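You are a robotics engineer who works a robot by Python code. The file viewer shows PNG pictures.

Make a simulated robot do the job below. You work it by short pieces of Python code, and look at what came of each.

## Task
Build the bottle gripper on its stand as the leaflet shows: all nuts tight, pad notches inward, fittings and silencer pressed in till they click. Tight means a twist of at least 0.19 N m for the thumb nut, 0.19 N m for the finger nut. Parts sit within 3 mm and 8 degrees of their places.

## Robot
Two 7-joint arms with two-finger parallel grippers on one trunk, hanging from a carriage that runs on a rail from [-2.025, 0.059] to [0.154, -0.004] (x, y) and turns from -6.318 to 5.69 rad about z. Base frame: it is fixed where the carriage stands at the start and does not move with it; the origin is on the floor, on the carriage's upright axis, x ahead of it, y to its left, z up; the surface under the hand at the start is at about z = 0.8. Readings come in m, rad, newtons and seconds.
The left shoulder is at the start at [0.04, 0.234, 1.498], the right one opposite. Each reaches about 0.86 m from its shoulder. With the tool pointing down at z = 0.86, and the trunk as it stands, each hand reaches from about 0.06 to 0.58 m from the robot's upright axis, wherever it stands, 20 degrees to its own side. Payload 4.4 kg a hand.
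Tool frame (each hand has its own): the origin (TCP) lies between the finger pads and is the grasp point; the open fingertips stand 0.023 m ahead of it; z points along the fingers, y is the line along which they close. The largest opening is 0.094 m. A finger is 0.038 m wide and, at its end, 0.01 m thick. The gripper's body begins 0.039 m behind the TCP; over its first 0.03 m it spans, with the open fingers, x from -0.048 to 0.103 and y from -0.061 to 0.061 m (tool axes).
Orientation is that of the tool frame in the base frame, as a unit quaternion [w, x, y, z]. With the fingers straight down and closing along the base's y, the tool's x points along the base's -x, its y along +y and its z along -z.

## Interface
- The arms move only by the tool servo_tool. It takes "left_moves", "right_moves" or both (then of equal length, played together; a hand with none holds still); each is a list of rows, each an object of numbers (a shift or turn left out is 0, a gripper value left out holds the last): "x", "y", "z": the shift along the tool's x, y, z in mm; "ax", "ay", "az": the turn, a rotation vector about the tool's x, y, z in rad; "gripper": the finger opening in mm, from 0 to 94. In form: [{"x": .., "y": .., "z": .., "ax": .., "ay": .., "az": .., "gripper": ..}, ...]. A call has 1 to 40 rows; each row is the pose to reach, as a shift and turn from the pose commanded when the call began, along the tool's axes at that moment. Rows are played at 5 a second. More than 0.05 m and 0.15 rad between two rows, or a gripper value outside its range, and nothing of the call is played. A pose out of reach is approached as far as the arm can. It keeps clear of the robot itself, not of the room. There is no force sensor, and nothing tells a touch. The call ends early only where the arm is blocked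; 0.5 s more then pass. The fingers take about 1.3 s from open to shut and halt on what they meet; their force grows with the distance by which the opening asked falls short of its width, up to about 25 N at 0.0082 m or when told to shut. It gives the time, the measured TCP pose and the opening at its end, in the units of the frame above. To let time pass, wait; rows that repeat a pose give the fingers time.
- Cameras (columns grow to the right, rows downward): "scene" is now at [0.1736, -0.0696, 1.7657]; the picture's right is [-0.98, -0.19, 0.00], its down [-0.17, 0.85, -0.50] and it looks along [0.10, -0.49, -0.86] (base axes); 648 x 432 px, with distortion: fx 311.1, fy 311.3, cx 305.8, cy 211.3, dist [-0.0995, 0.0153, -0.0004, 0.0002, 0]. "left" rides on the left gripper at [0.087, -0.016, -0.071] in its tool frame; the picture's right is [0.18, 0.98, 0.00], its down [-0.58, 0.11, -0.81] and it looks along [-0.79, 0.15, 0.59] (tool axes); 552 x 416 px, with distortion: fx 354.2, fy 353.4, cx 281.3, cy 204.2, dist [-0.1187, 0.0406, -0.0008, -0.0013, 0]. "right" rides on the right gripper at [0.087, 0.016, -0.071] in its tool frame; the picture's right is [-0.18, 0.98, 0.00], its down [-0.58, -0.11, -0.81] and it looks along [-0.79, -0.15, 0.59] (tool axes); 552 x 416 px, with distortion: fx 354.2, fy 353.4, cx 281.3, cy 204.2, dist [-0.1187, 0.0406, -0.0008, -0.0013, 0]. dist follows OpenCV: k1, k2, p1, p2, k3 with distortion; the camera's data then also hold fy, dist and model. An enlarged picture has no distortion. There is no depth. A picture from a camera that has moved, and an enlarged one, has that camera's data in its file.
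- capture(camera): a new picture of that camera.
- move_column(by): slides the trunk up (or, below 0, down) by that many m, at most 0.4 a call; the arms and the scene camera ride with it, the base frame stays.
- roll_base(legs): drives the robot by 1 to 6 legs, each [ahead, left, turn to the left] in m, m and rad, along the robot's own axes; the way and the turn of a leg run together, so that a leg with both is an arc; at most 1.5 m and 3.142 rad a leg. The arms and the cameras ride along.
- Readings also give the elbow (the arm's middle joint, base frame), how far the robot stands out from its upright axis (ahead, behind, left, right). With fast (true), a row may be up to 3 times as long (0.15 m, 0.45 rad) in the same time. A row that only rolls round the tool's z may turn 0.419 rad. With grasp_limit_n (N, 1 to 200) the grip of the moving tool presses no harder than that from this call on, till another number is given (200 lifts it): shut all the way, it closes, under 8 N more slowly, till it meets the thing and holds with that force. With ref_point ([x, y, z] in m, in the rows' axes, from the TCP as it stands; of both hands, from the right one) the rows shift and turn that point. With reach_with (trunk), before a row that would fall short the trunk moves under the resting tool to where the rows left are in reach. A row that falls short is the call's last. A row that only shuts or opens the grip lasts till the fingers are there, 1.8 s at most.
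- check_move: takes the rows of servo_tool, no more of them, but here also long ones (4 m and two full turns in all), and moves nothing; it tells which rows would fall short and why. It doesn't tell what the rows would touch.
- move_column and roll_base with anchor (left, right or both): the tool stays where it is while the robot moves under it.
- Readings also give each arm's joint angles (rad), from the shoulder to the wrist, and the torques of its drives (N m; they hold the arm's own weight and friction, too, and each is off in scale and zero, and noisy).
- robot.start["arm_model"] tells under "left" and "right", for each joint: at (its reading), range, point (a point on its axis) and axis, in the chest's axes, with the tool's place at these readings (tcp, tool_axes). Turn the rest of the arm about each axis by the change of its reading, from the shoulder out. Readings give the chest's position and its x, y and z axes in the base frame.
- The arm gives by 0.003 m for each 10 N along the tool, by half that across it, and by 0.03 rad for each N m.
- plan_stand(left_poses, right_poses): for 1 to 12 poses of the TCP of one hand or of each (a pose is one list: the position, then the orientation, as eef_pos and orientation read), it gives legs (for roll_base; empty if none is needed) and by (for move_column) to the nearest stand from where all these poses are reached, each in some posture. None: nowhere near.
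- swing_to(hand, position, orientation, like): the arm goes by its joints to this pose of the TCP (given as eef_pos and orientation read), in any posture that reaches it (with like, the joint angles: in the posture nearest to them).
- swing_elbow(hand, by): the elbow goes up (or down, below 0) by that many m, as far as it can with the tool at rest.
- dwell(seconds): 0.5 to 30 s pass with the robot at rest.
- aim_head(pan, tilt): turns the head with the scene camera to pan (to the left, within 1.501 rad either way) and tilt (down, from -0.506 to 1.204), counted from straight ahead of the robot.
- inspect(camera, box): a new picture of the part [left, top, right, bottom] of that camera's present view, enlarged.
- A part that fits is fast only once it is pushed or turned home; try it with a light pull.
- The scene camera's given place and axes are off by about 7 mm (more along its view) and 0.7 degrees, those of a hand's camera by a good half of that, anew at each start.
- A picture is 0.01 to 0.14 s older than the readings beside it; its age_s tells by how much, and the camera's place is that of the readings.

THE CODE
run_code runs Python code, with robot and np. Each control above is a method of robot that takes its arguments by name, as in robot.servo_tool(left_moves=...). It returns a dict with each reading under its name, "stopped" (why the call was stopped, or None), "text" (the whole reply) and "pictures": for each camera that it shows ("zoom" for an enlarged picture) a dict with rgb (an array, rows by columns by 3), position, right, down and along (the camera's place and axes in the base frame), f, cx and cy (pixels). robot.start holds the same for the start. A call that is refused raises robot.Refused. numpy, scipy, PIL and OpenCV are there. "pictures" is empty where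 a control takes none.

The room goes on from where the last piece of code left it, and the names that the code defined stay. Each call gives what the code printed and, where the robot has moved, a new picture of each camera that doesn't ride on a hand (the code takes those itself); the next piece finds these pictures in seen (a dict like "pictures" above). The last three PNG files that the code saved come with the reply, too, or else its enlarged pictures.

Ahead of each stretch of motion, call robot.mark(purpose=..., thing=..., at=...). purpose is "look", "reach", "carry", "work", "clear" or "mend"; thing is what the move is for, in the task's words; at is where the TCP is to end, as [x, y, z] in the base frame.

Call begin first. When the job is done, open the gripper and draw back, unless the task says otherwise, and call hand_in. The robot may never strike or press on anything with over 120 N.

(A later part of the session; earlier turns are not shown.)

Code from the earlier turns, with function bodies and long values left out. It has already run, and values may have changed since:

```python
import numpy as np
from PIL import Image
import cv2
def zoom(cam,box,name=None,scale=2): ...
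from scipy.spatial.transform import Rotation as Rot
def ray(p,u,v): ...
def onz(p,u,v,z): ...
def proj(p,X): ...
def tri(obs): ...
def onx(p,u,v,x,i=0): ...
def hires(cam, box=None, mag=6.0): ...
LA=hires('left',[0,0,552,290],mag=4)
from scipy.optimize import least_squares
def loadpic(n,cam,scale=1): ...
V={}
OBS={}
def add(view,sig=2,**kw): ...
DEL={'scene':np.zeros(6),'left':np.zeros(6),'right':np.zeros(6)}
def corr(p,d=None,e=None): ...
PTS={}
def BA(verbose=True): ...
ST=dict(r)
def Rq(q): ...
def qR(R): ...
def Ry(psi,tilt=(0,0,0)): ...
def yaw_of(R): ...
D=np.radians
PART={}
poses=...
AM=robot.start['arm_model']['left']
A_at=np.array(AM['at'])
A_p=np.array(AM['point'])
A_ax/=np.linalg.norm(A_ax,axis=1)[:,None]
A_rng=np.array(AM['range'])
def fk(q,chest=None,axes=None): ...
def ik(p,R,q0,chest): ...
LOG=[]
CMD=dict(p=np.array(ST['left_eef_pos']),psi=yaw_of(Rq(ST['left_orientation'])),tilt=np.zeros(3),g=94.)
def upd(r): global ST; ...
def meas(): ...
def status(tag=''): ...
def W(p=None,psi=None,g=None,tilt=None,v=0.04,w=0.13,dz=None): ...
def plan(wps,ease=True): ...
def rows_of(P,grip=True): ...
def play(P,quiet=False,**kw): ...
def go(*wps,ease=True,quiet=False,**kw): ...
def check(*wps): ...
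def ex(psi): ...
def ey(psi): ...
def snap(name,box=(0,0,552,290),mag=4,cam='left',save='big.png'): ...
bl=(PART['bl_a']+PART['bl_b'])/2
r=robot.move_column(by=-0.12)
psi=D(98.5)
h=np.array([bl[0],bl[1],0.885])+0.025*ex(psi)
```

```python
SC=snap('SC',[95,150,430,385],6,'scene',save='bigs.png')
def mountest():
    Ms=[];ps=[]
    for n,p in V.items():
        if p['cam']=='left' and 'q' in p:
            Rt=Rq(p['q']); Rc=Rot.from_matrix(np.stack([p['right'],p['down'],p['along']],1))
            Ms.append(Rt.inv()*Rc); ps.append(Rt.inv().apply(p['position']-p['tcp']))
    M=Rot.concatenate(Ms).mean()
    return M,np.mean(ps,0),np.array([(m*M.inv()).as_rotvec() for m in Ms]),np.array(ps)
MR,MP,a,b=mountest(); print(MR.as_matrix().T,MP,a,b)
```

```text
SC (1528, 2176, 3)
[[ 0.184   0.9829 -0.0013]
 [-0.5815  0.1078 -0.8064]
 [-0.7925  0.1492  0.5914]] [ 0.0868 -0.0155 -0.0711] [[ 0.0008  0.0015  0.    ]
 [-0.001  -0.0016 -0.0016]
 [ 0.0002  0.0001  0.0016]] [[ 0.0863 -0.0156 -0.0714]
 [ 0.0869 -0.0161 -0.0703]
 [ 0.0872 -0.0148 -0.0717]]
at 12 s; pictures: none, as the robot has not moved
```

View /workdir/runs/start0/bigs.png

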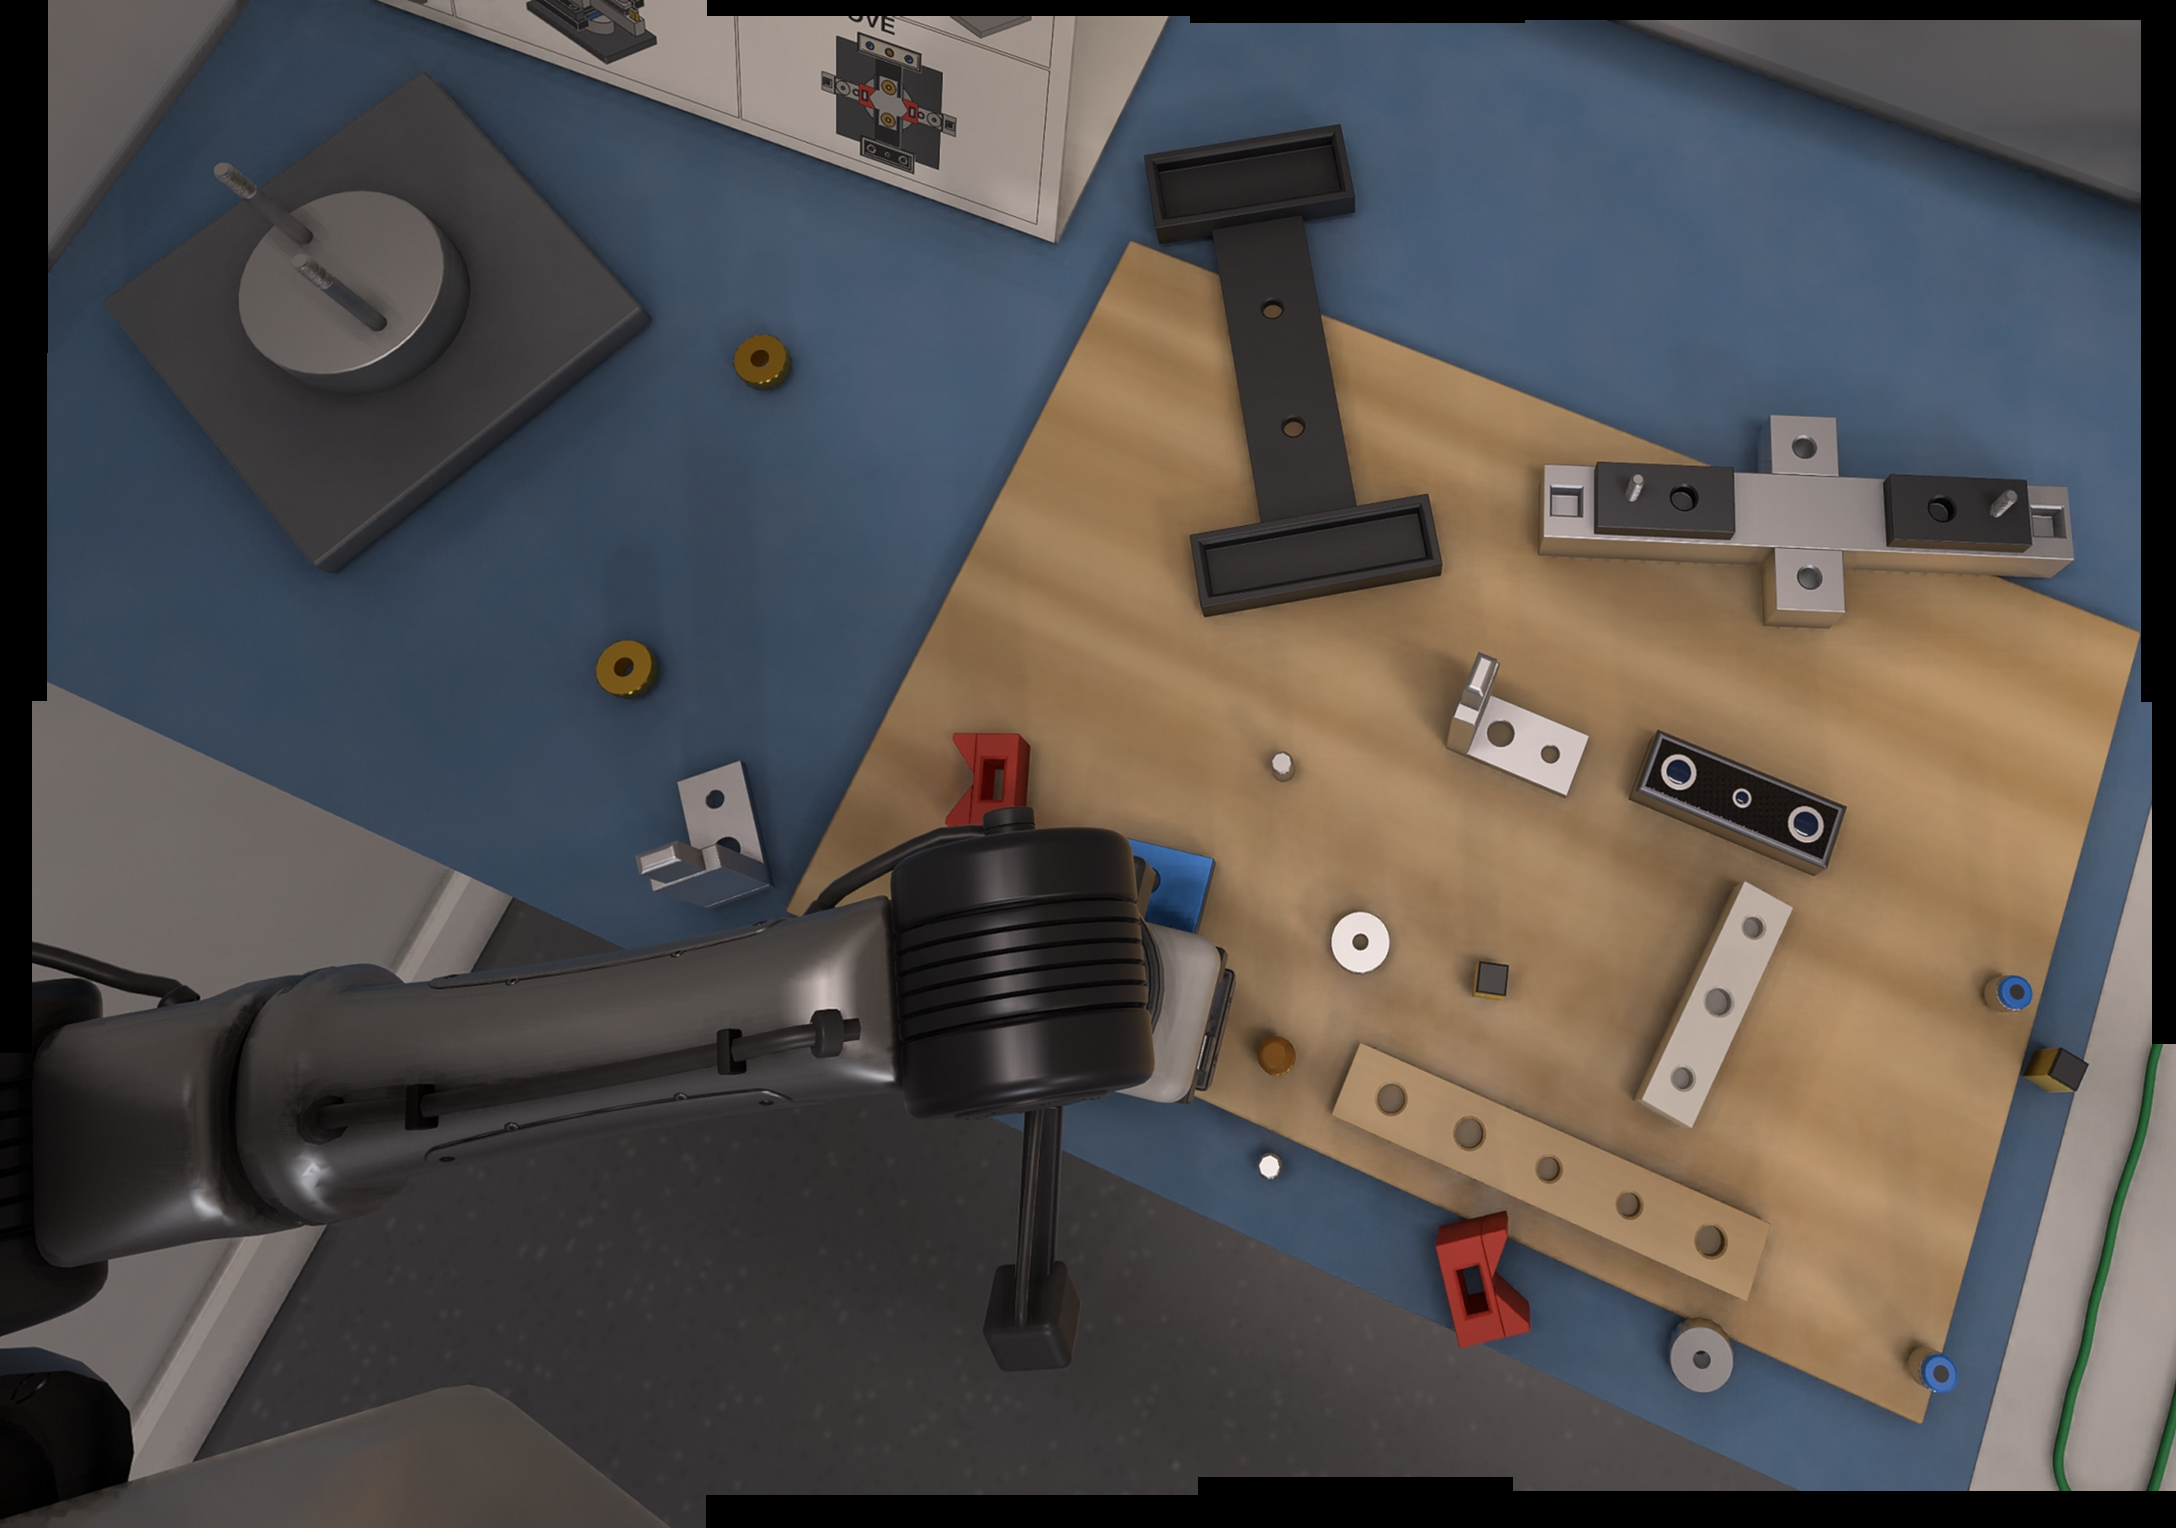

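```python
for n in ('SA','SB','SC'): print(n,V[n]['position'],V[n]['along'],V[n]['right'])
def toolpose(p):
    Rc=Rot.from_matrix(np.stack([p['right'],p['down'],p['along']],1)); Rt=Rc*MR.inv()
    return np.array(p['position'])-Rt.apply(MP),Rt
for n in ('l10','LA','LB','LC'):
    t,Rt=toolpose(V[n]); print(n,t,np.degrees(yaw_of(Rt)),Rt.as_matrix()[:,2],V[n].get('tcp'))
print(CMD)
add('SC',c_lnp=(1778,611),c_lnm=(1844,612),c_hn=(1809,577),c_hf=(1804,447),c_lfp=(1771,415),c_lfm=(1835,417),c_pf=(1545,465),c_pn=(1542,536),c_mf=(2068,487),c_mn=(2073,559),c_sp=(1637,480),c_dp=(1684,498),c_dm=(1941,509),c_sm=(2010,497),c_pnb=(1538,554),
    h_hn=(1293,427),h_hf=(1272,308),mat_fp=(1130,241),h_nmf=(1428,494),h_nmn=(1441,563),h_nmnb=(1441,575),h_fmf=(1340,125),h_fmn=(1354,194),h_fpf=(1144,155),h_fpn=(1156,224),h_fmnb=(1355,211),h_npn=(1200,604),h_npnb=(1205,616),h_npf=(1190,535),
    st_a=(222,170),st_b=(300,262),st_c1=(424,70),st_c2=(104,300),st_c3=(317,565),st_c4=(640,307),nut1=(760,358),nut2=(624,667),
    rk1=(1391,1098),rk5=(1711,1241),m_h1=(1752,927),m_h2=(1717,1001),m_h3=(1682,1078),fn1=(1360,942),fn2=(1702,1360),sen1=(1493,977),pin2=(1269,1166),sil=(1275,1053),pin1=(1282,763),
    k_l3=(1678,771),k_l2=(1742,798),k_l1=(1806,824),f1_hs=(1550,753),f1_hd=(1500,733),f1_c1=(1589,735),f1_c3=(1568,795),f1_t=(1483,674),rk_c1=(1361,1043),rk_c2=(1333,1111),bl_c2=(1215,858),f2_hs=(715,799),f2_c1=(678,782),f2_c2=(741,761),mat_np=(787,911),fit1=(2017,991),fit2=(1941,1374),sen2=(2067,1071))
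add('LC',bl_a=(1160,708),bl_b=(1248,326),bl_c2=(976,753),bl_c1=(1306,796),bl_c3=(1028,144),bl_c4=(1518,239),fn1=(444,599),sil=(500,378),pin1=(842,951),f1_hs=(213,923),f1_c1=(148,947),f1_c3=(113,862),rk_c1=(274,304),rk_c2=(224,19),h_npnb=(1110,1048),h_npn=(1105,1123),mat_np=(2279,561))
add('s3',1,bl_a=(240.5,229),bl_b=(236,285.5),bl_c1=(221,215),bl_c2=(264,217),bl_c3=(258,301),bl_c4=(212,298),mat_np=(107.5,264.5),f2_hs=(73,229))
add('s12',f1_c3=(411,763),h_nmf=(96,319),h_nmn=(141,424),h_nmnb=(138,449))
add('s13',rk_c1=(394,341),rk_c2=(369,464),bl_c2=(106,89),bl_c3=(80,455))
add('SA',fit1=(2011,914),fit2=(1941,1244),sen2=(2055,982),rk_c1=(1441,959),rk_c2=(1417,1019))
FING=[('LA',.094,-1,'ft',642,403),('LA',.094,1,'ft',1790,583),('LA',.094,1,'bt',1616,843),('LA',.094,1,'fb',1972,1107),('LA',.094,-1,'fb',423,957),
      ('LC',.0721,-1,'ft',790,426),('LC',.0721,1,'ft',1672,564),('LC',.0721,1,'bt',1519,828),('LC',.0721,1,'fb',1818,1097),('LC',.0721,-1,'fb',624,977)]
from scipy.sparse import lil_matrix
EV={}
def BA(verbose=True,sp=0.0003,sr=0.0007,show=None):
    global FP
    names=[n for n in OBS if len(OBS[n])>=2]
    X0=[PTS.get(n,tri([(V[v],u,w) for v,u,w,s in OBS[n]])[0]) for n in names]
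    cams=['scene','left','right']
    used=sorted({o[0] for n in names for o in OBS[n]})
    key={v:(V[v]['cam'],)+tuple(np.round(V[v]['position'],4)) for v in used}; keys=sorted(set(key.values())); nk=len(keys)
    byv={v:[(i,u,w,s) for i,n in enumerate(names) for vv,u,w,s in OBS[n] if vv==v] for v in used}
    byv={v:np.array(a) for v,a in byv.items()}
    o1=22; o2=o1+6*nk
    Mm=MR.as_matrix()
    def f(x):
        Dl={c:x[6*i:6*i+6] for i,c in enumerate(cams)}; E=x[o1:o2].reshape(-1,6); X=x[o2:].reshape(-1,3)
        res=[x[0:3]/0.007,x[3:6]/0.008,x[6:9]/0.003,x[9:12]/0.005,x[12:15]/0.003,x[15:18]/0.005,(x[18:22]-[0.0185,0.0225,-0.022,0.001])/[0.0007,0.0007,0.005,0.001],(E/[sp,sp,sp,sr,sr,sr]).ravel()]
        for v in used:
            a=byv[v]; C=corr(V[v],Dl[V[v]['cam']],E[keys.index(key[v])])
            res.append(((proj(C,X[a[:,0].astype(int)])-a[:,1:3])/a[:,3:4]).ravel())
        xf,zt,zb,c=x[18:22]
        for v,w,sg,k,u,vv in FING:
            C=corr(dict(V[v],position=MP,right=Mm[:,0],down=Mm[:,1],along=Mm[:,2]),Dl['left'])
            res.append((proj(C,np.array([xf if k[0]=='f' else -xf,sg*(w/2+c),zt if k[1]=='t' else zb]))[0]-[u,vv])/3)
        return np.concatenate(res)
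    x0=np.concatenate([np.concatenate([DEL[c] for c in cams]),[0.0185,0.0225,-0.022,0.001],np.zeros(6*nk),np.ravel(X0)])
    s=least_squares(f,x0,loss='soft_l1',x_scale=0.001,max_nfev=40)
    for i,c in enumerate(cams): DEL[c]=s.x[6*i:6*i+6]
    for v in used: EV[v]=s.x[o1:o2].reshape(-1,6)[keys.index(key[v])]
    for i,n in enumerate(names): PTS[n]=s.x[o2+3*i:o2+3+3*i]
    FP=s.x[18:22]
    cov=np.linalg.inv(s.jac.T@s.jac); sd=np.sqrt(np.diag(cov))
    print('cost',s.cost,'n',len(s.fun)-len(s.x),{c:(DEL[c]*1000).round(2) for c in cams},'sd left',(sd[6:12]*1000).round(2),'fing',FP,s.fun[-2*len(FING):].round(1)*3)
    if verbose:
        for v in used: print(v,(EV[v]*1000).round(2))
        for n in names:
            if show is None or n.startswith(show): print(n,PTS[n],[(v,float(np.linalg.norm(proj(corr(V[v],None,EV[v]),PTS[n])[0]-[u,w]).round(1))) for v,u,w,s in OBS[n]])
BA()
```

```text
SA [ 0.1381 -0.2166  1.7555] [ 0.1259 -0.339  -0.9323] [-0.9374 -0.3482  0.    ]
SB [ 0.1381 -0.2166  1.6362] [ 0.1259 -0.339  -0.9323] [-0.9374 -0.3482  0.    ]
SC [ 0.1381 -0.2166  1.6359] [ 0.126  -0.3389 -0.9323] [-0.9374 -0.3482  0.    ]
l10 [ 0.3781 -0.0331  1.0917] -179.98006937583463 [-0.0026 -0.0007 -1.    ] None
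LA [ 0.0424 -0.3696  1.0925] 78.87552674299717 [-0.0005  0.0016 -1.    ] [ 0.0427 -0.3692  1.0923]
LB [ 0.0432 -0.3687  0.9728] 78.89667452701393 [-0.0006 -0.0002 -1.    ] [ 0.0435 -0.3688  0.9735]
LC [ 0.2438 -0.2193  0.8862] 98.18473951232754 [-0.0005  0.0029 -1.    ] [ 0.2433 -0.2198  0.8857]
{'p': array([ 0.2432, -0.2198,  0.885 ]), 'psi': 1.7191493132144147, 'tilt': array([0., 0., 0.]), 'g': 72.0}
cost 38.943381280708266 n 298 {'scene': array([  2.08,   0.52,  14.28,  -6.98,   5.22, -11.68]), 'left': array([ 0.22, -2.67, -3.31, -3.94, -1.06, -3.3 ]), 'right': array([ 2.27,  0.7 ,  0.05, -0.9 ,  2.57,  0.55])} sd left [0.33 0.68 1.32 2.68 2.6  1.31] fing [ 0.0184  0.0226 -0.0279  0.0005] [-0.3  0.9  0.6 -1.2  0.3 -1.8  0.3  0.9 -2.1  0.6 -0.6  0.9 -0.  -0.6 -0.3  1.2 -0.  -3.9  3.6  0.6]
LA [ 0.26  0.12 -0.01  0.11 -0.51 -0.  ]
LB [-0.14 -0.2   0.03 -0.12  0.18 -0.44]
LC [-0.18  0.05 -0.06  0.05  0.11  0.11]
SA [ 0.   -0.    0.08 -0.04 -0.12 -0.02]
SC [-0.04  0.01  0.01  0.12  0.31  0.21]
l10 [ 0.08  0.02  0.04 -0.01 -0.21  0.12]
r11 [ 0.01  0.02  0.01  0.03 -0.02  0.03]
s12 [ 0.03 -0.03 -0.1  -0.07 -0.12 -0.13]
s13 [ 0.03 -0.03 -0.1  -0.07 -0.12 -0.13]
s14 [ 0.03 -0.03 -0.1  -0.07 -0.12 -0.13]
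s3 [ 0.03 -0.03 -0.1  -0.07 -0.12 -0.13]
s4 [ 0.03 -0.03 -0.1  -0.07 -0.12 -0.13]
c_lnp [ 0.0421 -0.4727  0.8373] [('s12', 2.5), ('LA', 1.0), ('LB', 1.2), ('SC', 1.6)]
c_lnm [ 0.0146 -0.4826  0.8362] [('s12', 0.3), ('LA', 0.1), ('LB', 0.1), ('SC', 0.4)]
c_hn [ 0.033  -0.4922  0.8359] [('s12', 0.8), ('LA', 0.5), ('LB', 0.4), ('SC', 0.6)]
c_hf [ 0.052  -0.5492  0.8356] [('s12', 0.2), ('LA', 0.5), ('SA', 0.4), ('LB', 0.3), ('SC', 0.4)]
c_lfp [ 0.0704 -0.5585  0.8356] [('s12', 0.9), ('LA', 0.8), ('SA', 0.7), ('LB', 1.0), ('SC', 0.3)]
c_lfm [ 0.0429 -0.5678  0.8355] [('s12', 0.6), ('LA', 0.5), ('SA', 0.7), ('LB', 0.0), ('SC', 0.7)]
c_pf [ 0.1577 -0.4994  0.8363] [('s12', 1.3), ('LA', 1.0), ('SA', 0.8), ('SC', 0.5)]
c_pn [ 0.1474 -0.4685  0.8357] [('s12', 0.9), ('LA', 0.9), ('SA', 0.9), ('LB', 0.1), ('SC', 1.9)]
c_mf [-0.0622 -0.5727  0.8361] [('s12', 1.8), ('LA', 1.7), ('LB', 0.5), ('SC', 1.7)]
c_mn [-0.0727 -0.5421  0.8353] [('s12', 0.7), ('LA', 0.3), ('LB', 0.2), ('SC', 0.7)]
c_sp [ 0.1174 -0.4953  0.8696] [('s12', 1.7), ('LA', 2.4), ('SA', 0.9), ('LB', 0.3), ('SC', 1.4)]
c_dp [ 0.0958 -0.503   0.8476] [('s12', 0.8), ('LA', 0.5), ('SA', 1.0), ('LB', 0.3), ('SC', 0.7)]
c_dm [-0.0105 -0.5383  0.8478] [('s12', 1.3), ('LA', 1.6), ('LB', 0.3), ('SC', 0.5)]
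c_sm [-0.0323 -0.5453  0.8694] [('s12', 0.7), ('LA', 0.5), ('LB', 0.1), ('SC', 0.6)]
c_pnb [ 0.1471 -0.4682  0.8066] [('s12', 2.3), ('LA', 1.2), ('SA', 0.9), ('LB', 1.0), ('SC', 0.5)]
c_slp1 [ 0.1268 -0.4772  0.8478] [('s12', 2.9), ('LA', 1.1), ('LB', 0.6)]
c_slp2 [ 0.0708 -0.4961  0.8474] [('s12', 1.1), ('LA', 1.0), ('LB', 0.7)]
c_slp3 [ 0.0795 -0.5227  0.8488] [('s12', 1.4), ('LA', 0.9), ('LB', 1.1)]
c_lnpb [ 0.0424 -0.4741  0.8062] [('s12', 1.9), ('LA', 0.5), ('LB', 2.0)]
h_hn [ 0.2725 -0.4828  0.8142] [('LA', 0.3), ('SA', 0.7), ('LB', 0.3), ('SC', 0.4)]
h_hf [ 0.3041 -0.5344  0.8135] [('LA', 0.8), ('SA', 0.4), ('LB', 0.5), ('SC', 0.7)]
mat_fp [ 0.3821 -0.5451  0.8067] [('LA', 0.4), ('SA', 1.3), ('SC', 0.8)]
h_nmf [ 0.2025 -0.4717  0.8239] [('LA', 0.5), ('SA', 0.7), ('LB', 1.0), ('SC', 0.4), ('s12', 2.2)]
h_nmn [ 0.1859 -0.4441  0.8217] [('LA', 1.4), ('SA', 0.7), ('SC', 0.5), ('s12', 1.6)]
h_nmnb [ 0.1852 -0.4433  0.8063] [('LA', 0.4), ('SA', 0.3), ('SC', 0.6), ('s12', 0.6)]
h_fmf [ 0.3074 -0.632   0.8239] [('LA', 0.3), ('SA', 0.2), ('LB', 0.2), ('SC', 0.2)]
h_fmn [ 0.2879 -0.6     0.8232] [('LA', 1.0), ('SA', 0.4), ('LB', 0.6), ('SC', 0.4)]
h_fpf [ 0.3892 -0.5829  0.8237] [('LA', 0.2), ('SA', 0.9), ('SC', 0.4)]
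h_fpn [ 0.3703 -0.5511  0.8221] [('LA', 1.2), ('SA', 0.7), ('SC', 1.8)]
h_fmnb [ 0.2873 -0.5995  0.8063] [('LA', 0.2), ('SA', 0.1), ('LB', 0.2), ('SC', 0.4)]
st_a [ 0.7239 -0.3958  0.9107] [('SA', 0.3), ('s14', 0.2), ('SC', 0.6)]
st_b [ 0.6703 -0.3709  0.9104] [('SA', 0.2), ('s14', 0.9), ('SC', 1.3)]
st_c1 [ 0.7426 -0.502   0.8132] [('SA', 0.9), ('s14', 0.7), ('SC', 1.1)]
st_c2 [ 0.818  -0.3404  0.8114] [('SA', 0.5), ('s14', 0.6), ('SC', 1.7)]
st_c3 [ 0.657  -0.2664  0.8096] [('SA', 1.4), ('s14', 1.8), ('SC', 1.7)]
st_c4 [ 0.5809 -0.4283  0.8145] [('SA', 0.6), ('s14', 0.4), ('SC', 1.0)]
nut1 [ 0.5199 -0.4273  0.8059] [('SA', 0.7), ('s4', 0.6), ('r11', 0.3), ('SC', 0.8)]
nut2 [ 0.5059 -0.2743  0.8088] [('SA', 1.1), ('s4', 1.0), ('l10', 3.1), ('SC', 0.8)]
bench_fl [ 0.8717 -0.1821  0.7939] [('SA', 0.3), ('s4', 0.2)]
rk1 [ 0.1274 -0.2284  0.8161] [('SA', 0.7), ('s13', 0.9), ('SC', 0.8)]
rk5 [-0.0091 -0.2243  0.8158] [('SA', 1.2), ('s13', 0.4), ('SC', 0.2)]
m_h1 [ 0.0129 -0.3423  0.8344] [('SA', 0.4), ('s13', 0.7), ('SC', 1.1)]
m_h2 [ 0.0177 -0.3093  0.8338] [('SA', 0.7), ('s13', 1.0), ('SC', 1.1)]
m_h3 [ 0.0222 -0.2767  0.8333] [('SA', 0.7), ('s13', 0.7), ('SC', 0.6)]
fn1 [ 0.1611 -0.2804  0.8213] [('SA', 0.4), ('s13', 0.2), ('SC', 0.1), ('LC', 0.2)]
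fn2 [-0.0183 -0.1828  0.8155] [('SA', 0.3), ('s13', 0.3), ('SC', 0.7)]
sen1 [ 0.1058 -0.2855  0.8368] [('SA', 0.8), ('s13', 0.3), ('SC', 0.6)]
pin2 [ 0.164  -0.1873  0.8163] [('SA', 0.4), ('s13', 0.4), ('SC', 0.4)]
sil [ 0.1765 -0.2273  0.8412] [('SA', 0.6), ('s13', 0.7), ('SC', 0.8), ('LC', 0.1)]
k_l1 [ 0.0043 -0.3904  0.8328] [('LB', 0.6), ('s12', 1.4), ('SC', 0.5)]
k_l2 [ 0.0324 -0.3909  0.8336] [('LB', 0.7), ('s12', 1.5), ('SC', 0.3)]
k_l3 [ 0.0604 -0.3923  0.8321] [('LB', 0.6), ('s12', 0.7), ('SC', 0.6)]
f1_hs [ 0.1127 -0.3834  0.8145] [('LB', 0.5), ('s12', 1.4), ('SC', 0.8), ('LC', 0.5)]
f1_hd [ 0.136  -0.3847  0.813 ] [('LB', 0.2), ('s12', 0.4), ('SC', 1.1)]
f1_c1 [ 0.0996 -0.3968  0.8141] [('LB', 0.6), ('s12', 0.9), ('SC', 0.6), ('LC', 1.4)]
f1_c2 [ 0.1445 -0.3969  0.817 ] [('LB', 0.2), ('s12', 0.4)]
f1_s1 [ 0.1471 -0.3717  0.8749] [('LB', 0.1), ('s12', 0.3)]
f1_s2 [ 0.1556 -0.3711  0.8761] [('LB', 0.1), ('s12', 0.3)]
f1_t [ 0.1511 -0.385   0.9049] [('LB', 0.9), ('s12', 3.8), ('SC', 2.3)]
h_npn [ 0.2774 -0.3883  0.824 ] [('SC', 1.6), ('LC', 0.6)]
h_npnb [ 0.2772 -0.3875  0.8068] [('SC', 0.7), ('LC', 0.3)]
pin1 [ 0.2184 -0.3363  0.8272] [('SC', 0.5), ('LC', 0.2)]
f1_c3 [ 0.1004 -0.3695  0.814 ] [('SC', 1.1), ('LC', 0.1), ('s12', 0.5)]
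rk_c1 [ 0.147  -0.2438  0.8189] [('SC', 1.2), ('LC', 1.0), ('s13', 2.3), ('SA', 1.1)]
rk_c2 [ 0.1477 -0.2147  0.8182] [('SC', 2.6), ('LC', 0.2), ('s13', 4.5), ('SA', 1.5)]
bl_c2 [ 0.2309 -0.2901  0.8189] [('SC', 1.6), ('LC', 0.2), ('s3', 0.3), ('s13', 1.0)]
f2_hs [ 0.4435 -0.2372  0.8026] [('SC', 1.1), ('s3', 0.8)]
mat_np [ 0.3912 -0.2067  0.8082] [('SC', 0.5), ('LC', 0.0), ('s3', 0.3)]
fit1 [-0.0896 -0.3538  0.8498] [('SC', 0.2), ('SA', 0.2)]
fit2 [-0.0973 -0.2115  0.8461] [('SC', 0.2), ('SA', 0.3)]
sen2 [-0.1207 -0.3344  0.8325] [('SC', 0.5), ('SA', 0.6)]
bl_a [ 0.2536 -0.272   0.8193] [('LC', 0.1), ('s3', 0.2)]
bl_b [ 0.2451 -0.2121  0.8202] [('LC', 0.1), ('s3', 0.2)]
bl_c1 [ 0.2795 -0.2822  0.8202] [('LC', 0.3), ('s3', 0.7)]
bl_c3 [ 0.2188 -0.2011  0.82  ] [('LC', 0.8), ('s3', 0.8), ('s13', 1.9)]
bl_c4 [ 0.2676 -0.1943  0.8201] [('LC', 0.1), ('s3', 0.3)]
at 12 s; pictures: none, as the robot has not moved
```

```python
BA(False,sp=0.00007,sr=0.0001)
def C(n): return corr(V[n]) if isinstance(n,str) else corr(n)
def zon(p,u,v,xy):
    o,d=ray(p,u,v); t=((np.array(xy[:2])-o[:2])@d[:2])/(d[:2]@d[:2]); X=o+t*d; return X[2],np.linalg.norm(X[:2]-xy[:2])
for n in ('st_a','st_b','bl_a','bl_b','bl_c1','bl_c2','bl_c3','bl_c4','mat_np','h_npnb','c_pnb'): print(n,PTS[n])
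print(zon(C('SC'),306,236,PTS['st_a']),zon(C('SC'),379,323,PTS['st_b']),zon(C('s14'),593,333,PTS['st_a']),zon(C('s14'),726,441,PTS['st_b']))
print('plate bottom',zon(C('LC'),1037,86,PTS['bl_c3']),zon(C('LC'),1505,179,PTS['bl_c4']),'board bottom',zon(C('LC'),2262,527,PTS['mat_np']))
print('hole',np.linalg.norm(onz(C('LC'),1196,322,.8198)-onz(C('LC'),1300,330,.8198)),np.linalg.norm(onz(C('LC'),1206,320,.8185)-onz(C('LC'),1291,328,.8185)))
def crop(p,box,name='a.png',s=3,marks=None,lines=None,gain=1.0,gamma=1.0):
    p=V[p] if isinstance(p,str) else p
    x0,y0,x1,y1=[int(b) for b in box]
    M=np.array([[s,0,(-x0+0.5)*s-0.5],[0,s,(-y0+0.5)*s-0.5]],float)
    im=cv2.warpAffine(p['rgb'],M,(int((x1-x0)*s),int((y1-y0)*s)),flags=cv2.INTER_CUBIC)
    im=(np.clip((im/255.*gain),0,1)**gamma*255).astype(np.uint8); im=np.ascontiguousarray(im)
    T=lambda q:(np.asarray(q,float)-[x0,y0]+0.5)*s-0.5
    step=next(k for k in (10,20,50,100,200,500) if k*s>=70)
    for x in range((x0//step+1)*step,x1,step):
        u=int(T([x,0])[0]); cv2.line(im,(u,0),(u,8),(255,255,0),1); cv2.putText(im,str(x),(u+2,20),0,0.45,(255,255,0),1)
    for y in range((y0//step+1)*step,y1,step):
        v=int(T([0,y])[1]); cv2.line(im,(0,v),(8,v),(255,255,0),1); cv2.putText(im,str(y),(10,v+5),0,0.45,(255,255,0),1)
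    for col,L_ in (lines or []):
        cv2.polylines(im,[np.round(T(L_)*16).astype(np.int32)],False,col,1,cv2.LINE_AA,4)
    for m in (marks if marks is not None else []):
        u,v=T(m); cv2.drawMarker(im,(int(round(u)),int(round(v))),(0,255,0),cv2.MARKER_CROSS,9,1)
    if name: Image.fromarray(im).save(name)
    return im
POSES=[]
def tp(log=True):
    p=robot.capture(camera='left')['pictures']['left']; p['cam']='left'
    if log: POSES.append((np.array(p['position']),np.stack([p['right'],p['down'],p['along']],1),np.array(ST['left_eef_pos']),ST['left_orientation'],dict(CMD)))
    return toolpose(p)
def status(tag=''):
    p,R=tp(); z=R.as_matrix()[:,2]; dpsi=(yaw_of(R)-CMD['psi']+np.pi)%(2*np.pi)-np.pi
    print(f"{tag} t={ST['time_s']} pos={p} err_mm={((p-CMD['p'])*1000).round(2)} psi={np.degrees(CMD['psi']):.1f} dpsi={np.degrees(dpsi):.2f} tilt={np.array([-z[1],z[0]]).round(4)*-1} w={ST['left_gripper_width']}\n   q={ST['left_joint angles']} tau={ST['left_joint torques']} stop={ST['stopped']}")
status()
```

```text
cost 44.83375673953869 n 298 {'scene': array([  2.71,   1.22,  14.94,  -6.57,   3.78, -11.97]), 'left': array([-0.15, -2.35, -3.08, -1.58,  1.78, -1.34]), 'right': array([ 2.61,  0.78,  0.06, -0.99,  2.88,  0.6 ])} sd left [0.25 0.58 1.11 1.5  1.95 0.93] fing [ 0.0184  0.0225 -0.0279  0.0004] [-1.2  1.8 -0.6 -1.5 -0.3 -2.4  1.8 -0.9 -1.8  1.5 -1.2  1.5 -1.2 -0.6 -0.6  0.6  1.5 -5.4  5.1  1.2]
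st_a [ 0.7245 -0.3951  0.9105]
st_b [ 0.6708 -0.3703  0.9101]
bl_a [ 0.2539 -0.2716  0.8195]
bl_b [ 0.2453 -0.2117  0.8209]
bl_c1 [ 0.2798 -0.2818  0.8204]
bl_c2 [ 0.2314 -0.2898  0.819 ]
bl_c3 [ 0.2191 -0.2007  0.8208]
bl_c4 [ 0.2677 -0.194   0.8208]
mat_np [ 0.3914 -0.2065  0.8088]
h_npnb [ 0.2777 -0.3872  0.8064]
c_pnb [ 0.1478 -0.4677  0.8067]
(np.float64(0.8447013846485376), np.float64(0.0009332775391336947)) (np.float64(0.8438117945083262), np.float64(0.0004133128984593635)) (np.float64(0.845842075880557), np.float64(0.00033505970174785386)) (np.float64(0.8443299530416186), np.float64(0.00014680071518054257))
plate bottom (np.float64(0.8091361217048507), np.float64(5.3337653555574406e-05)) (np.float64(0.8090990075705803), np.float64(0.00012737820640577738)) board bottom (np.float64(0.8022619086570505), np.float64(0.0005008528613805942))
hole 0.01112382629043158 0.009185004483952939
 t=11.9 pos=[ 0.2438 -0.2193  0.8862] err_mm=[0.61 0.44 1.24] psi=98.5 dpsi=-0.32 tilt=[0.0029 0.0005] w=0.0721
   q=[-0.255, 0.45, -0.74, 2.194, 0.143, -1.696, 1.192] tau=[2.46, 3.41, 1.63, 9.39, 0.11, -0.02, -0.12] stop=None
at 12 s; pictures: none, as the robot has not moved
```

```python
go(W([0.2490,-0.2415,0.855],D(98.0),g=64,v=0.03),W([0.2490,-0.2418,0.8340],v=0.015))
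snap('LD');
```

```text
t=13.1 pos=[ 0.2491 -0.2433  0.8359] err_mm=[ 0.08 -1.48  1.86] psi=98.0 dpsi=-0.13 tilt=[0.     0.0011] w=0.064
   q=[-0.222, 0.443, -0.721, 2.016, 0.169, -1.552, 1.14] tau=[3.36, 3.0, 1.78, 8.92, -0.02, 0.07, -0.09] stop=None
LD (1271, 2402, 3)
at 13 s; pictures: scene
```

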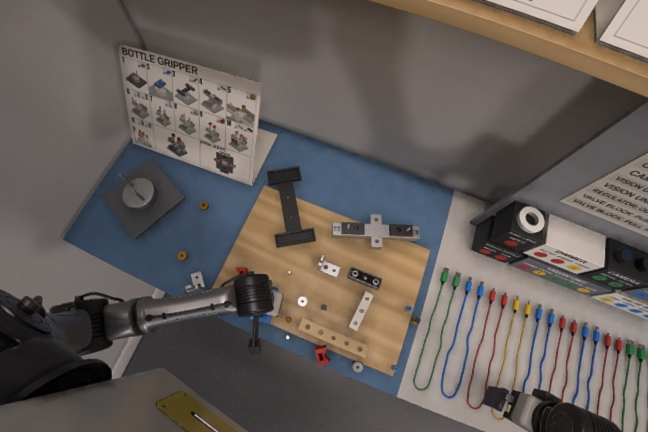

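View /workdir/runs/start0/big.png

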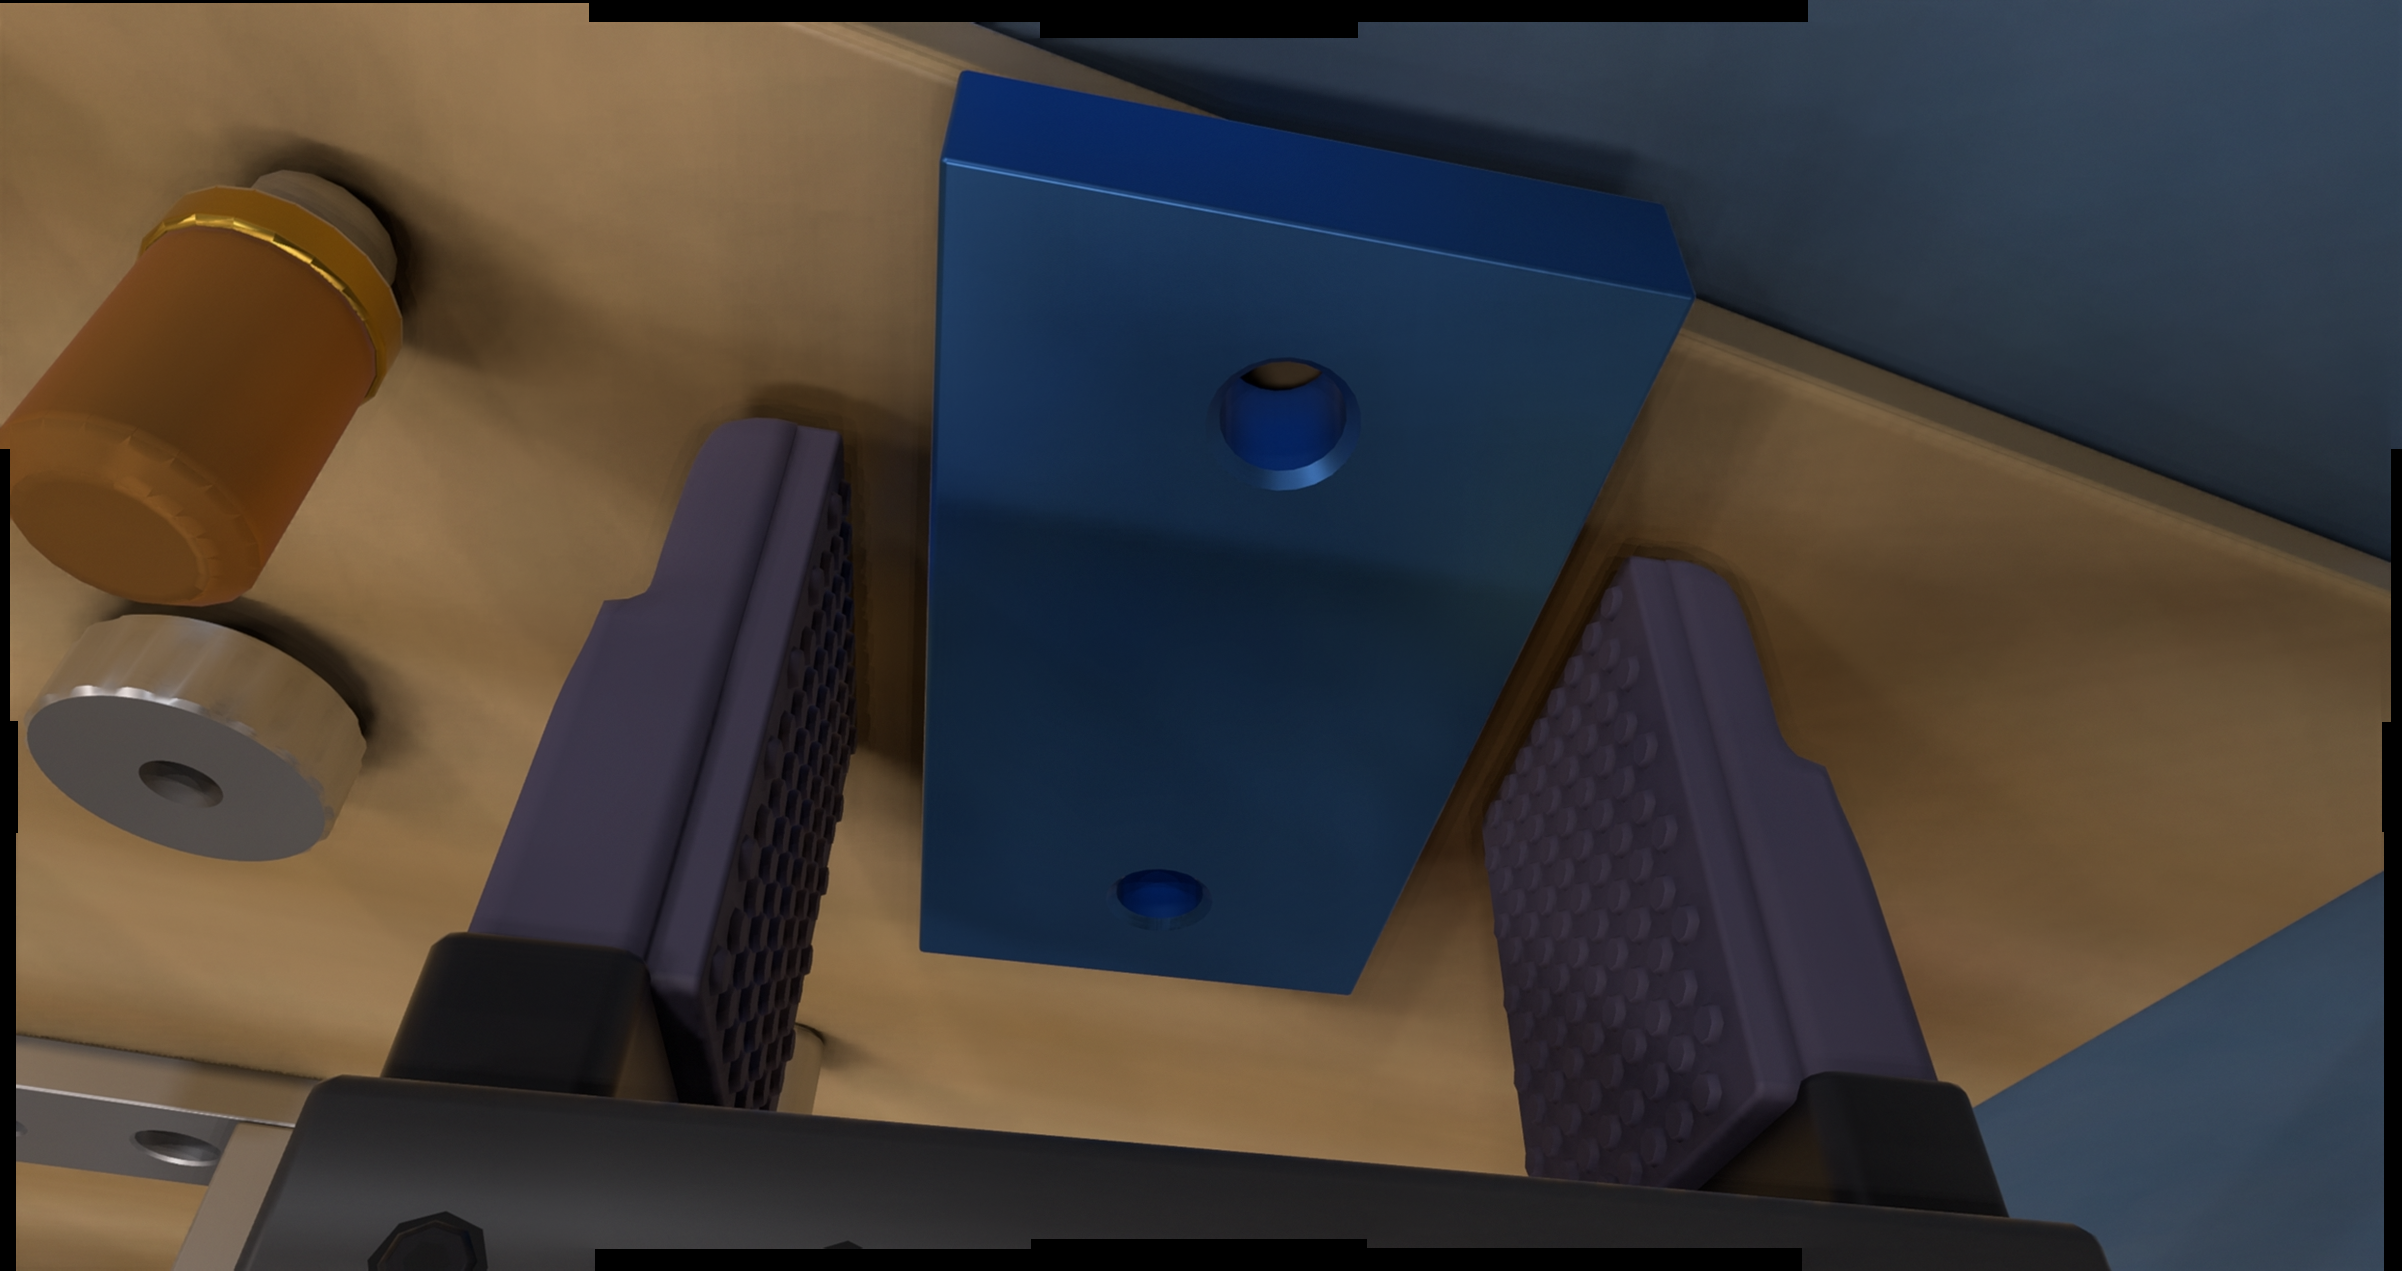

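```python
add('LD',bl_a=(1161,900),bl_b=(1284,424),bl_c2=(920,951),bl_c1=(1351,995),bl_c3=(943,160),bl_c4=(1694,298),fn1=(181,784),sil=(105,540),bl_c3b=(963,70),bl_c4b=(1663,205),f1_hd=(178,1147))
add('LC',bl_c3b=(1037,86),bl_c4b=(1505,179))
FING+=[('LD',.064,-1,'ft',839,432),('LD',.064,1,'ft',1631,557),('LD',.064,1,'bt',1482,822),('LD',.064,1,'fb',1762,1093),('LD',.064,-1,'fb',697,986)]
BA(True,sp=0.00007,sr=0.0001,show=('bl','fn1','sil','f1_hd','mat'))
def grip(g,n=1,**kw):
    P=np.array([np.concatenate([CMD['p'],[CMD['psi']],CMD['tilt'],[g]])]*n)
    r=robot.servo_tool(left_moves=[dict(gripper=float(g))]*n,**kw); upd(r); CMD['g']=float(g); status()
grip(0)
CMD['g']=0.
snap('LE');
```

```text
cost 68.55154074132305 n 328 {'scene': array([  2.39,   2.57,  14.38,  -5.44,   4.7 , -11.59]), 'left': array([ 0.18, -2.33, -3.99, -2.44, -0.57, -2.15]), 'right': array([ 2.68,  0.68,  0.04, -0.86,  2.93,  0.6 ])} sd left [0.25 0.58 1.   1.54 2.05 0.96] fing [ 0.0185  0.0226 -0.0283  0.0008] [-1.2  1.2 -0.  -2.1  0.3 -3.   1.2  0.9 -3.9  1.8 -2.4  0.6 -0.3 -1.2  0.3  0.3  1.8 -3.6  1.2  1.8  1.8  3.  -3.6 -0.9  0.9  1.8 -0.6 -5.4  2.4 -0.3]
LA [ 0.14  0.05 -0.01  0.03 -0.05  0.03]
LB [-0.13 -0.06  0.02 -0.03  0.03 -0.05]
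LC [-0.18 -0.18  0.03 -0.03  0.02 -0.  ]
LD [ 0.12  0.61 -0.04  0.02 -0.01  0.01]
SA [ 0.02  0.    0.01  0.   -0.04  0.01]
SC [-0.02  0.   -0.    0.01  0.03  0.01]
l10 [ 0.  0.  0. -0. -0.  0.]
r11 [ 0.  0.  0.  0. -0.  0.]
s12 [-0.01 -0.01 -0.   -0.01  0.01 -0.02]
s13 [-0.01 -0.01 -0.   -0.01  0.01 -0.02]
s14 [-0.01 -0.01 -0.   -0.01  0.01 -0.02]
s3 [-0.01 -0.01 -0.   -0.01  0.01 -0.02]
s4 [-0.01 -0.01 -0.   -0.01  0.01 -0.02]
mat_fp [ 0.3818 -0.5442  0.8076] [('LA', 0.4), ('SA', 1.4), ('SC', 0.9)]
fn1 [ 0.1613 -0.2796  0.8224] [('SA', 0.5), ('s13', 0.2), ('SC', 0.2), ('LC', 1.6), ('LD', 1.0)]
sil [ 0.1766 -0.2265  0.8426] [('SA', 1.3), ('s13', 0.5), ('SC', 1.3), ('LC', 1.7), ('LD', 0.8)]
f1_hd [ 0.1359 -0.3833  0.8153] [('LB', 2.1), ('s12', 1.3), ('SC', 0.8), ('LD', 1.0)]
bl_c2 [ 0.2307 -0.2892  0.8201] [('SC', 1.6), ('LC', 1.0), ('s3', 0.3), ('s13', 1.4), ('LD', 0.9)]
mat_np [ 0.3908 -0.2063  0.8093] [('SC', 0.6), ('LC', 0.1), ('s3', 0.4)]
bl_a [ 0.2533 -0.2713  0.8202] [('LC', 0.7), ('s3', 0.4), ('LD', 0.7)]
bl_b [ 0.2448 -0.212   0.8205] [('LC', 3.0), ('s3', 0.4), ('LD', 1.4)]
bl_c1 [ 0.2794 -0.2819  0.8205] [('LC', 1.3), ('s3', 0.6), ('LD', 0.7)]
bl_c3 [ 0.2185 -0.2002  0.8221] [('LC', 3.4), ('s3', 0.8), ('s13', 1.1), ('LD', 0.8)]
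bl_c4 [ 0.2685 -0.1955  0.8179] [('LC', 2.8), ('s3', 1.5), ('LD', 1.1)]
bl_c3b [ 0.2185 -0.197   0.8174] [('LD', 0.6), ('LC', 1.1)]
bl_c4b [ 0.2699 -0.1967  0.8027] [('LD', 0.5), ('LC', 0.8)]
 t=14.3 pos=[ 0.2488 -0.2431  0.8359] err_mm=[-0.18 -1.34  1.91] psi=98.0 dpsi=-0.13 tilt=[-0.0008  0.0019] w=0.0495
   q=[-0.223, 0.443, -0.721, 2.016, 0.169, -1.552, 1.14] tau=[3.17, 4.03, 2.24, 9.04, 0.18, 0.01, -0.05] stop=None
LE (1271, 2402, 3)
at 14 s; pictures: scene
```

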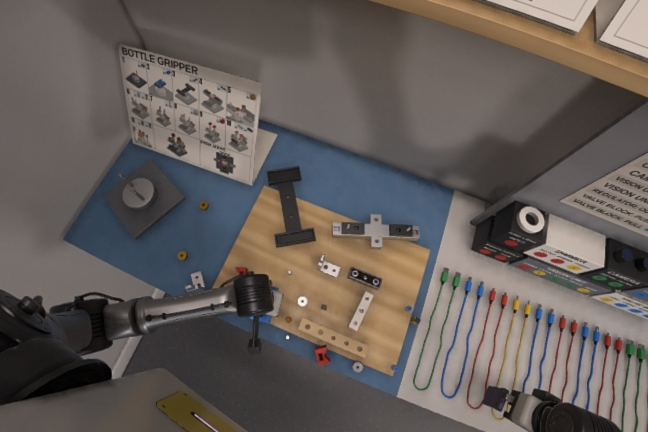

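View /workdir/runs/start0/big.png

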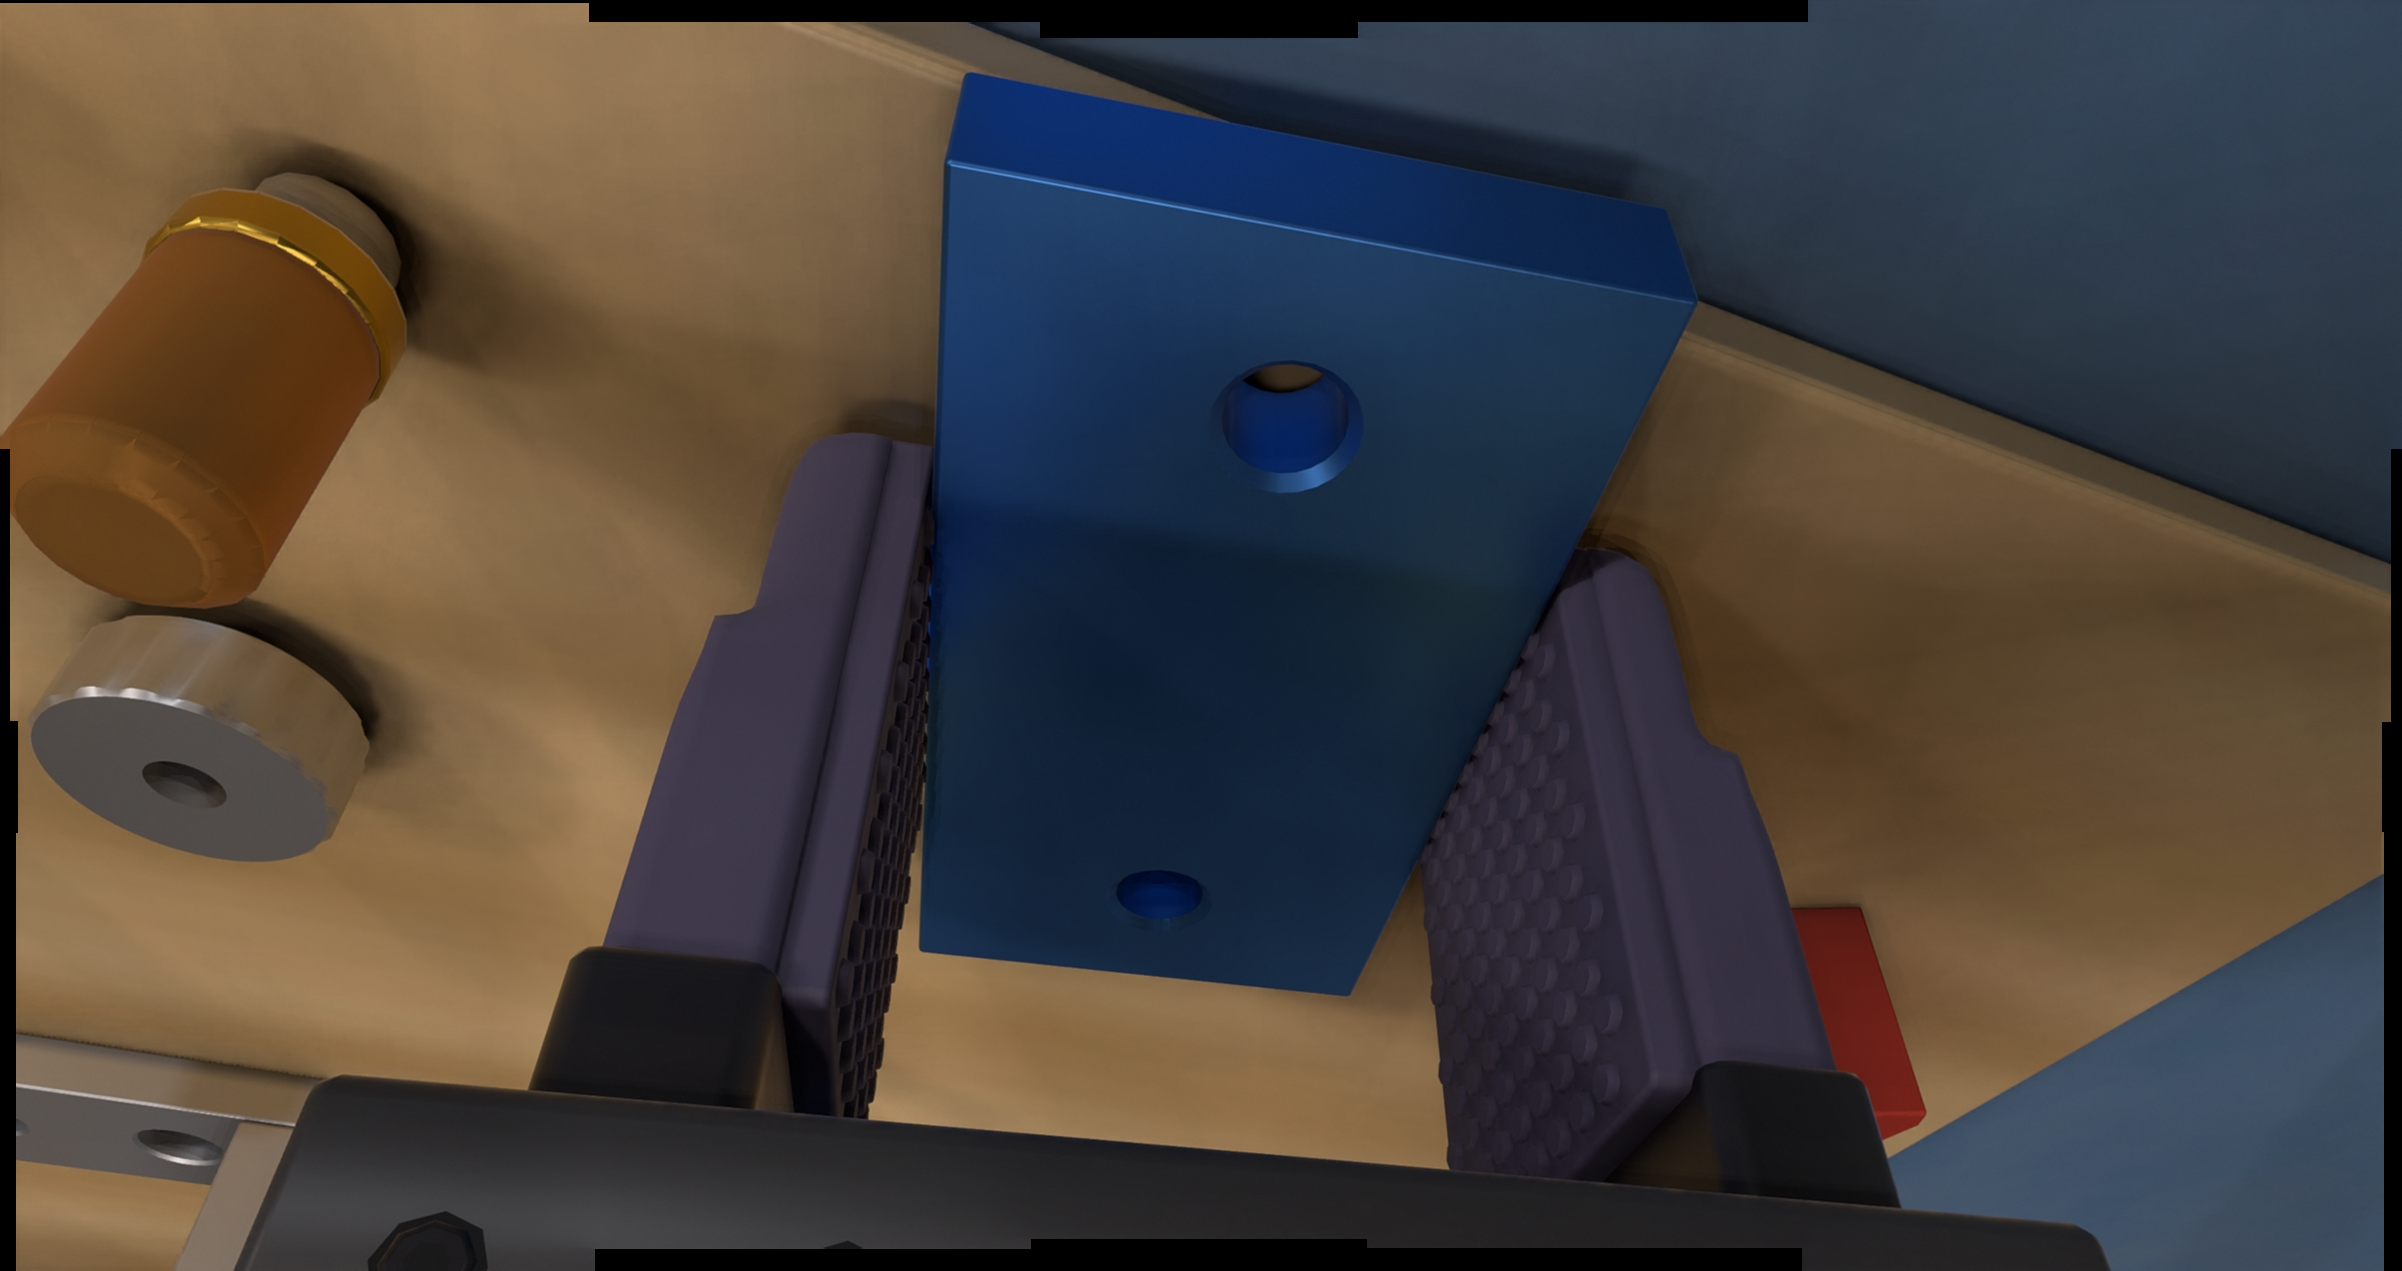

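```python
robot.mark(purpose='carry',thing='blue plate',at=[0.698,-0.383,0.876])
wp=[W([0.252,-0.244,0.875],v=0.03),W([0.33,-0.285,0.94]),W([0.585,-0.385,0.952],D(102))]
check(*wp)
go(*wp)
snap('LF');
```

```text
13 every row is in reach
 t=17.3 pos=[ 0.5853 -0.3873  0.9533] err_mm=[ 0.3  -2.27  1.3 ] psi=102.0 dpsi=0.06 tilt=[ 0.0029 -0.0014] w=0.0495
   q=[-0.501, 1.089, 0.077, 1.929, 0.995, -1.321, 0.696] tau=[5.54, 21.49, 9.63, 5.1, 0.02, -0.03, 0.0] stop=None
LF (1271, 2402, 3)
at 17 s; pictures: scene
```

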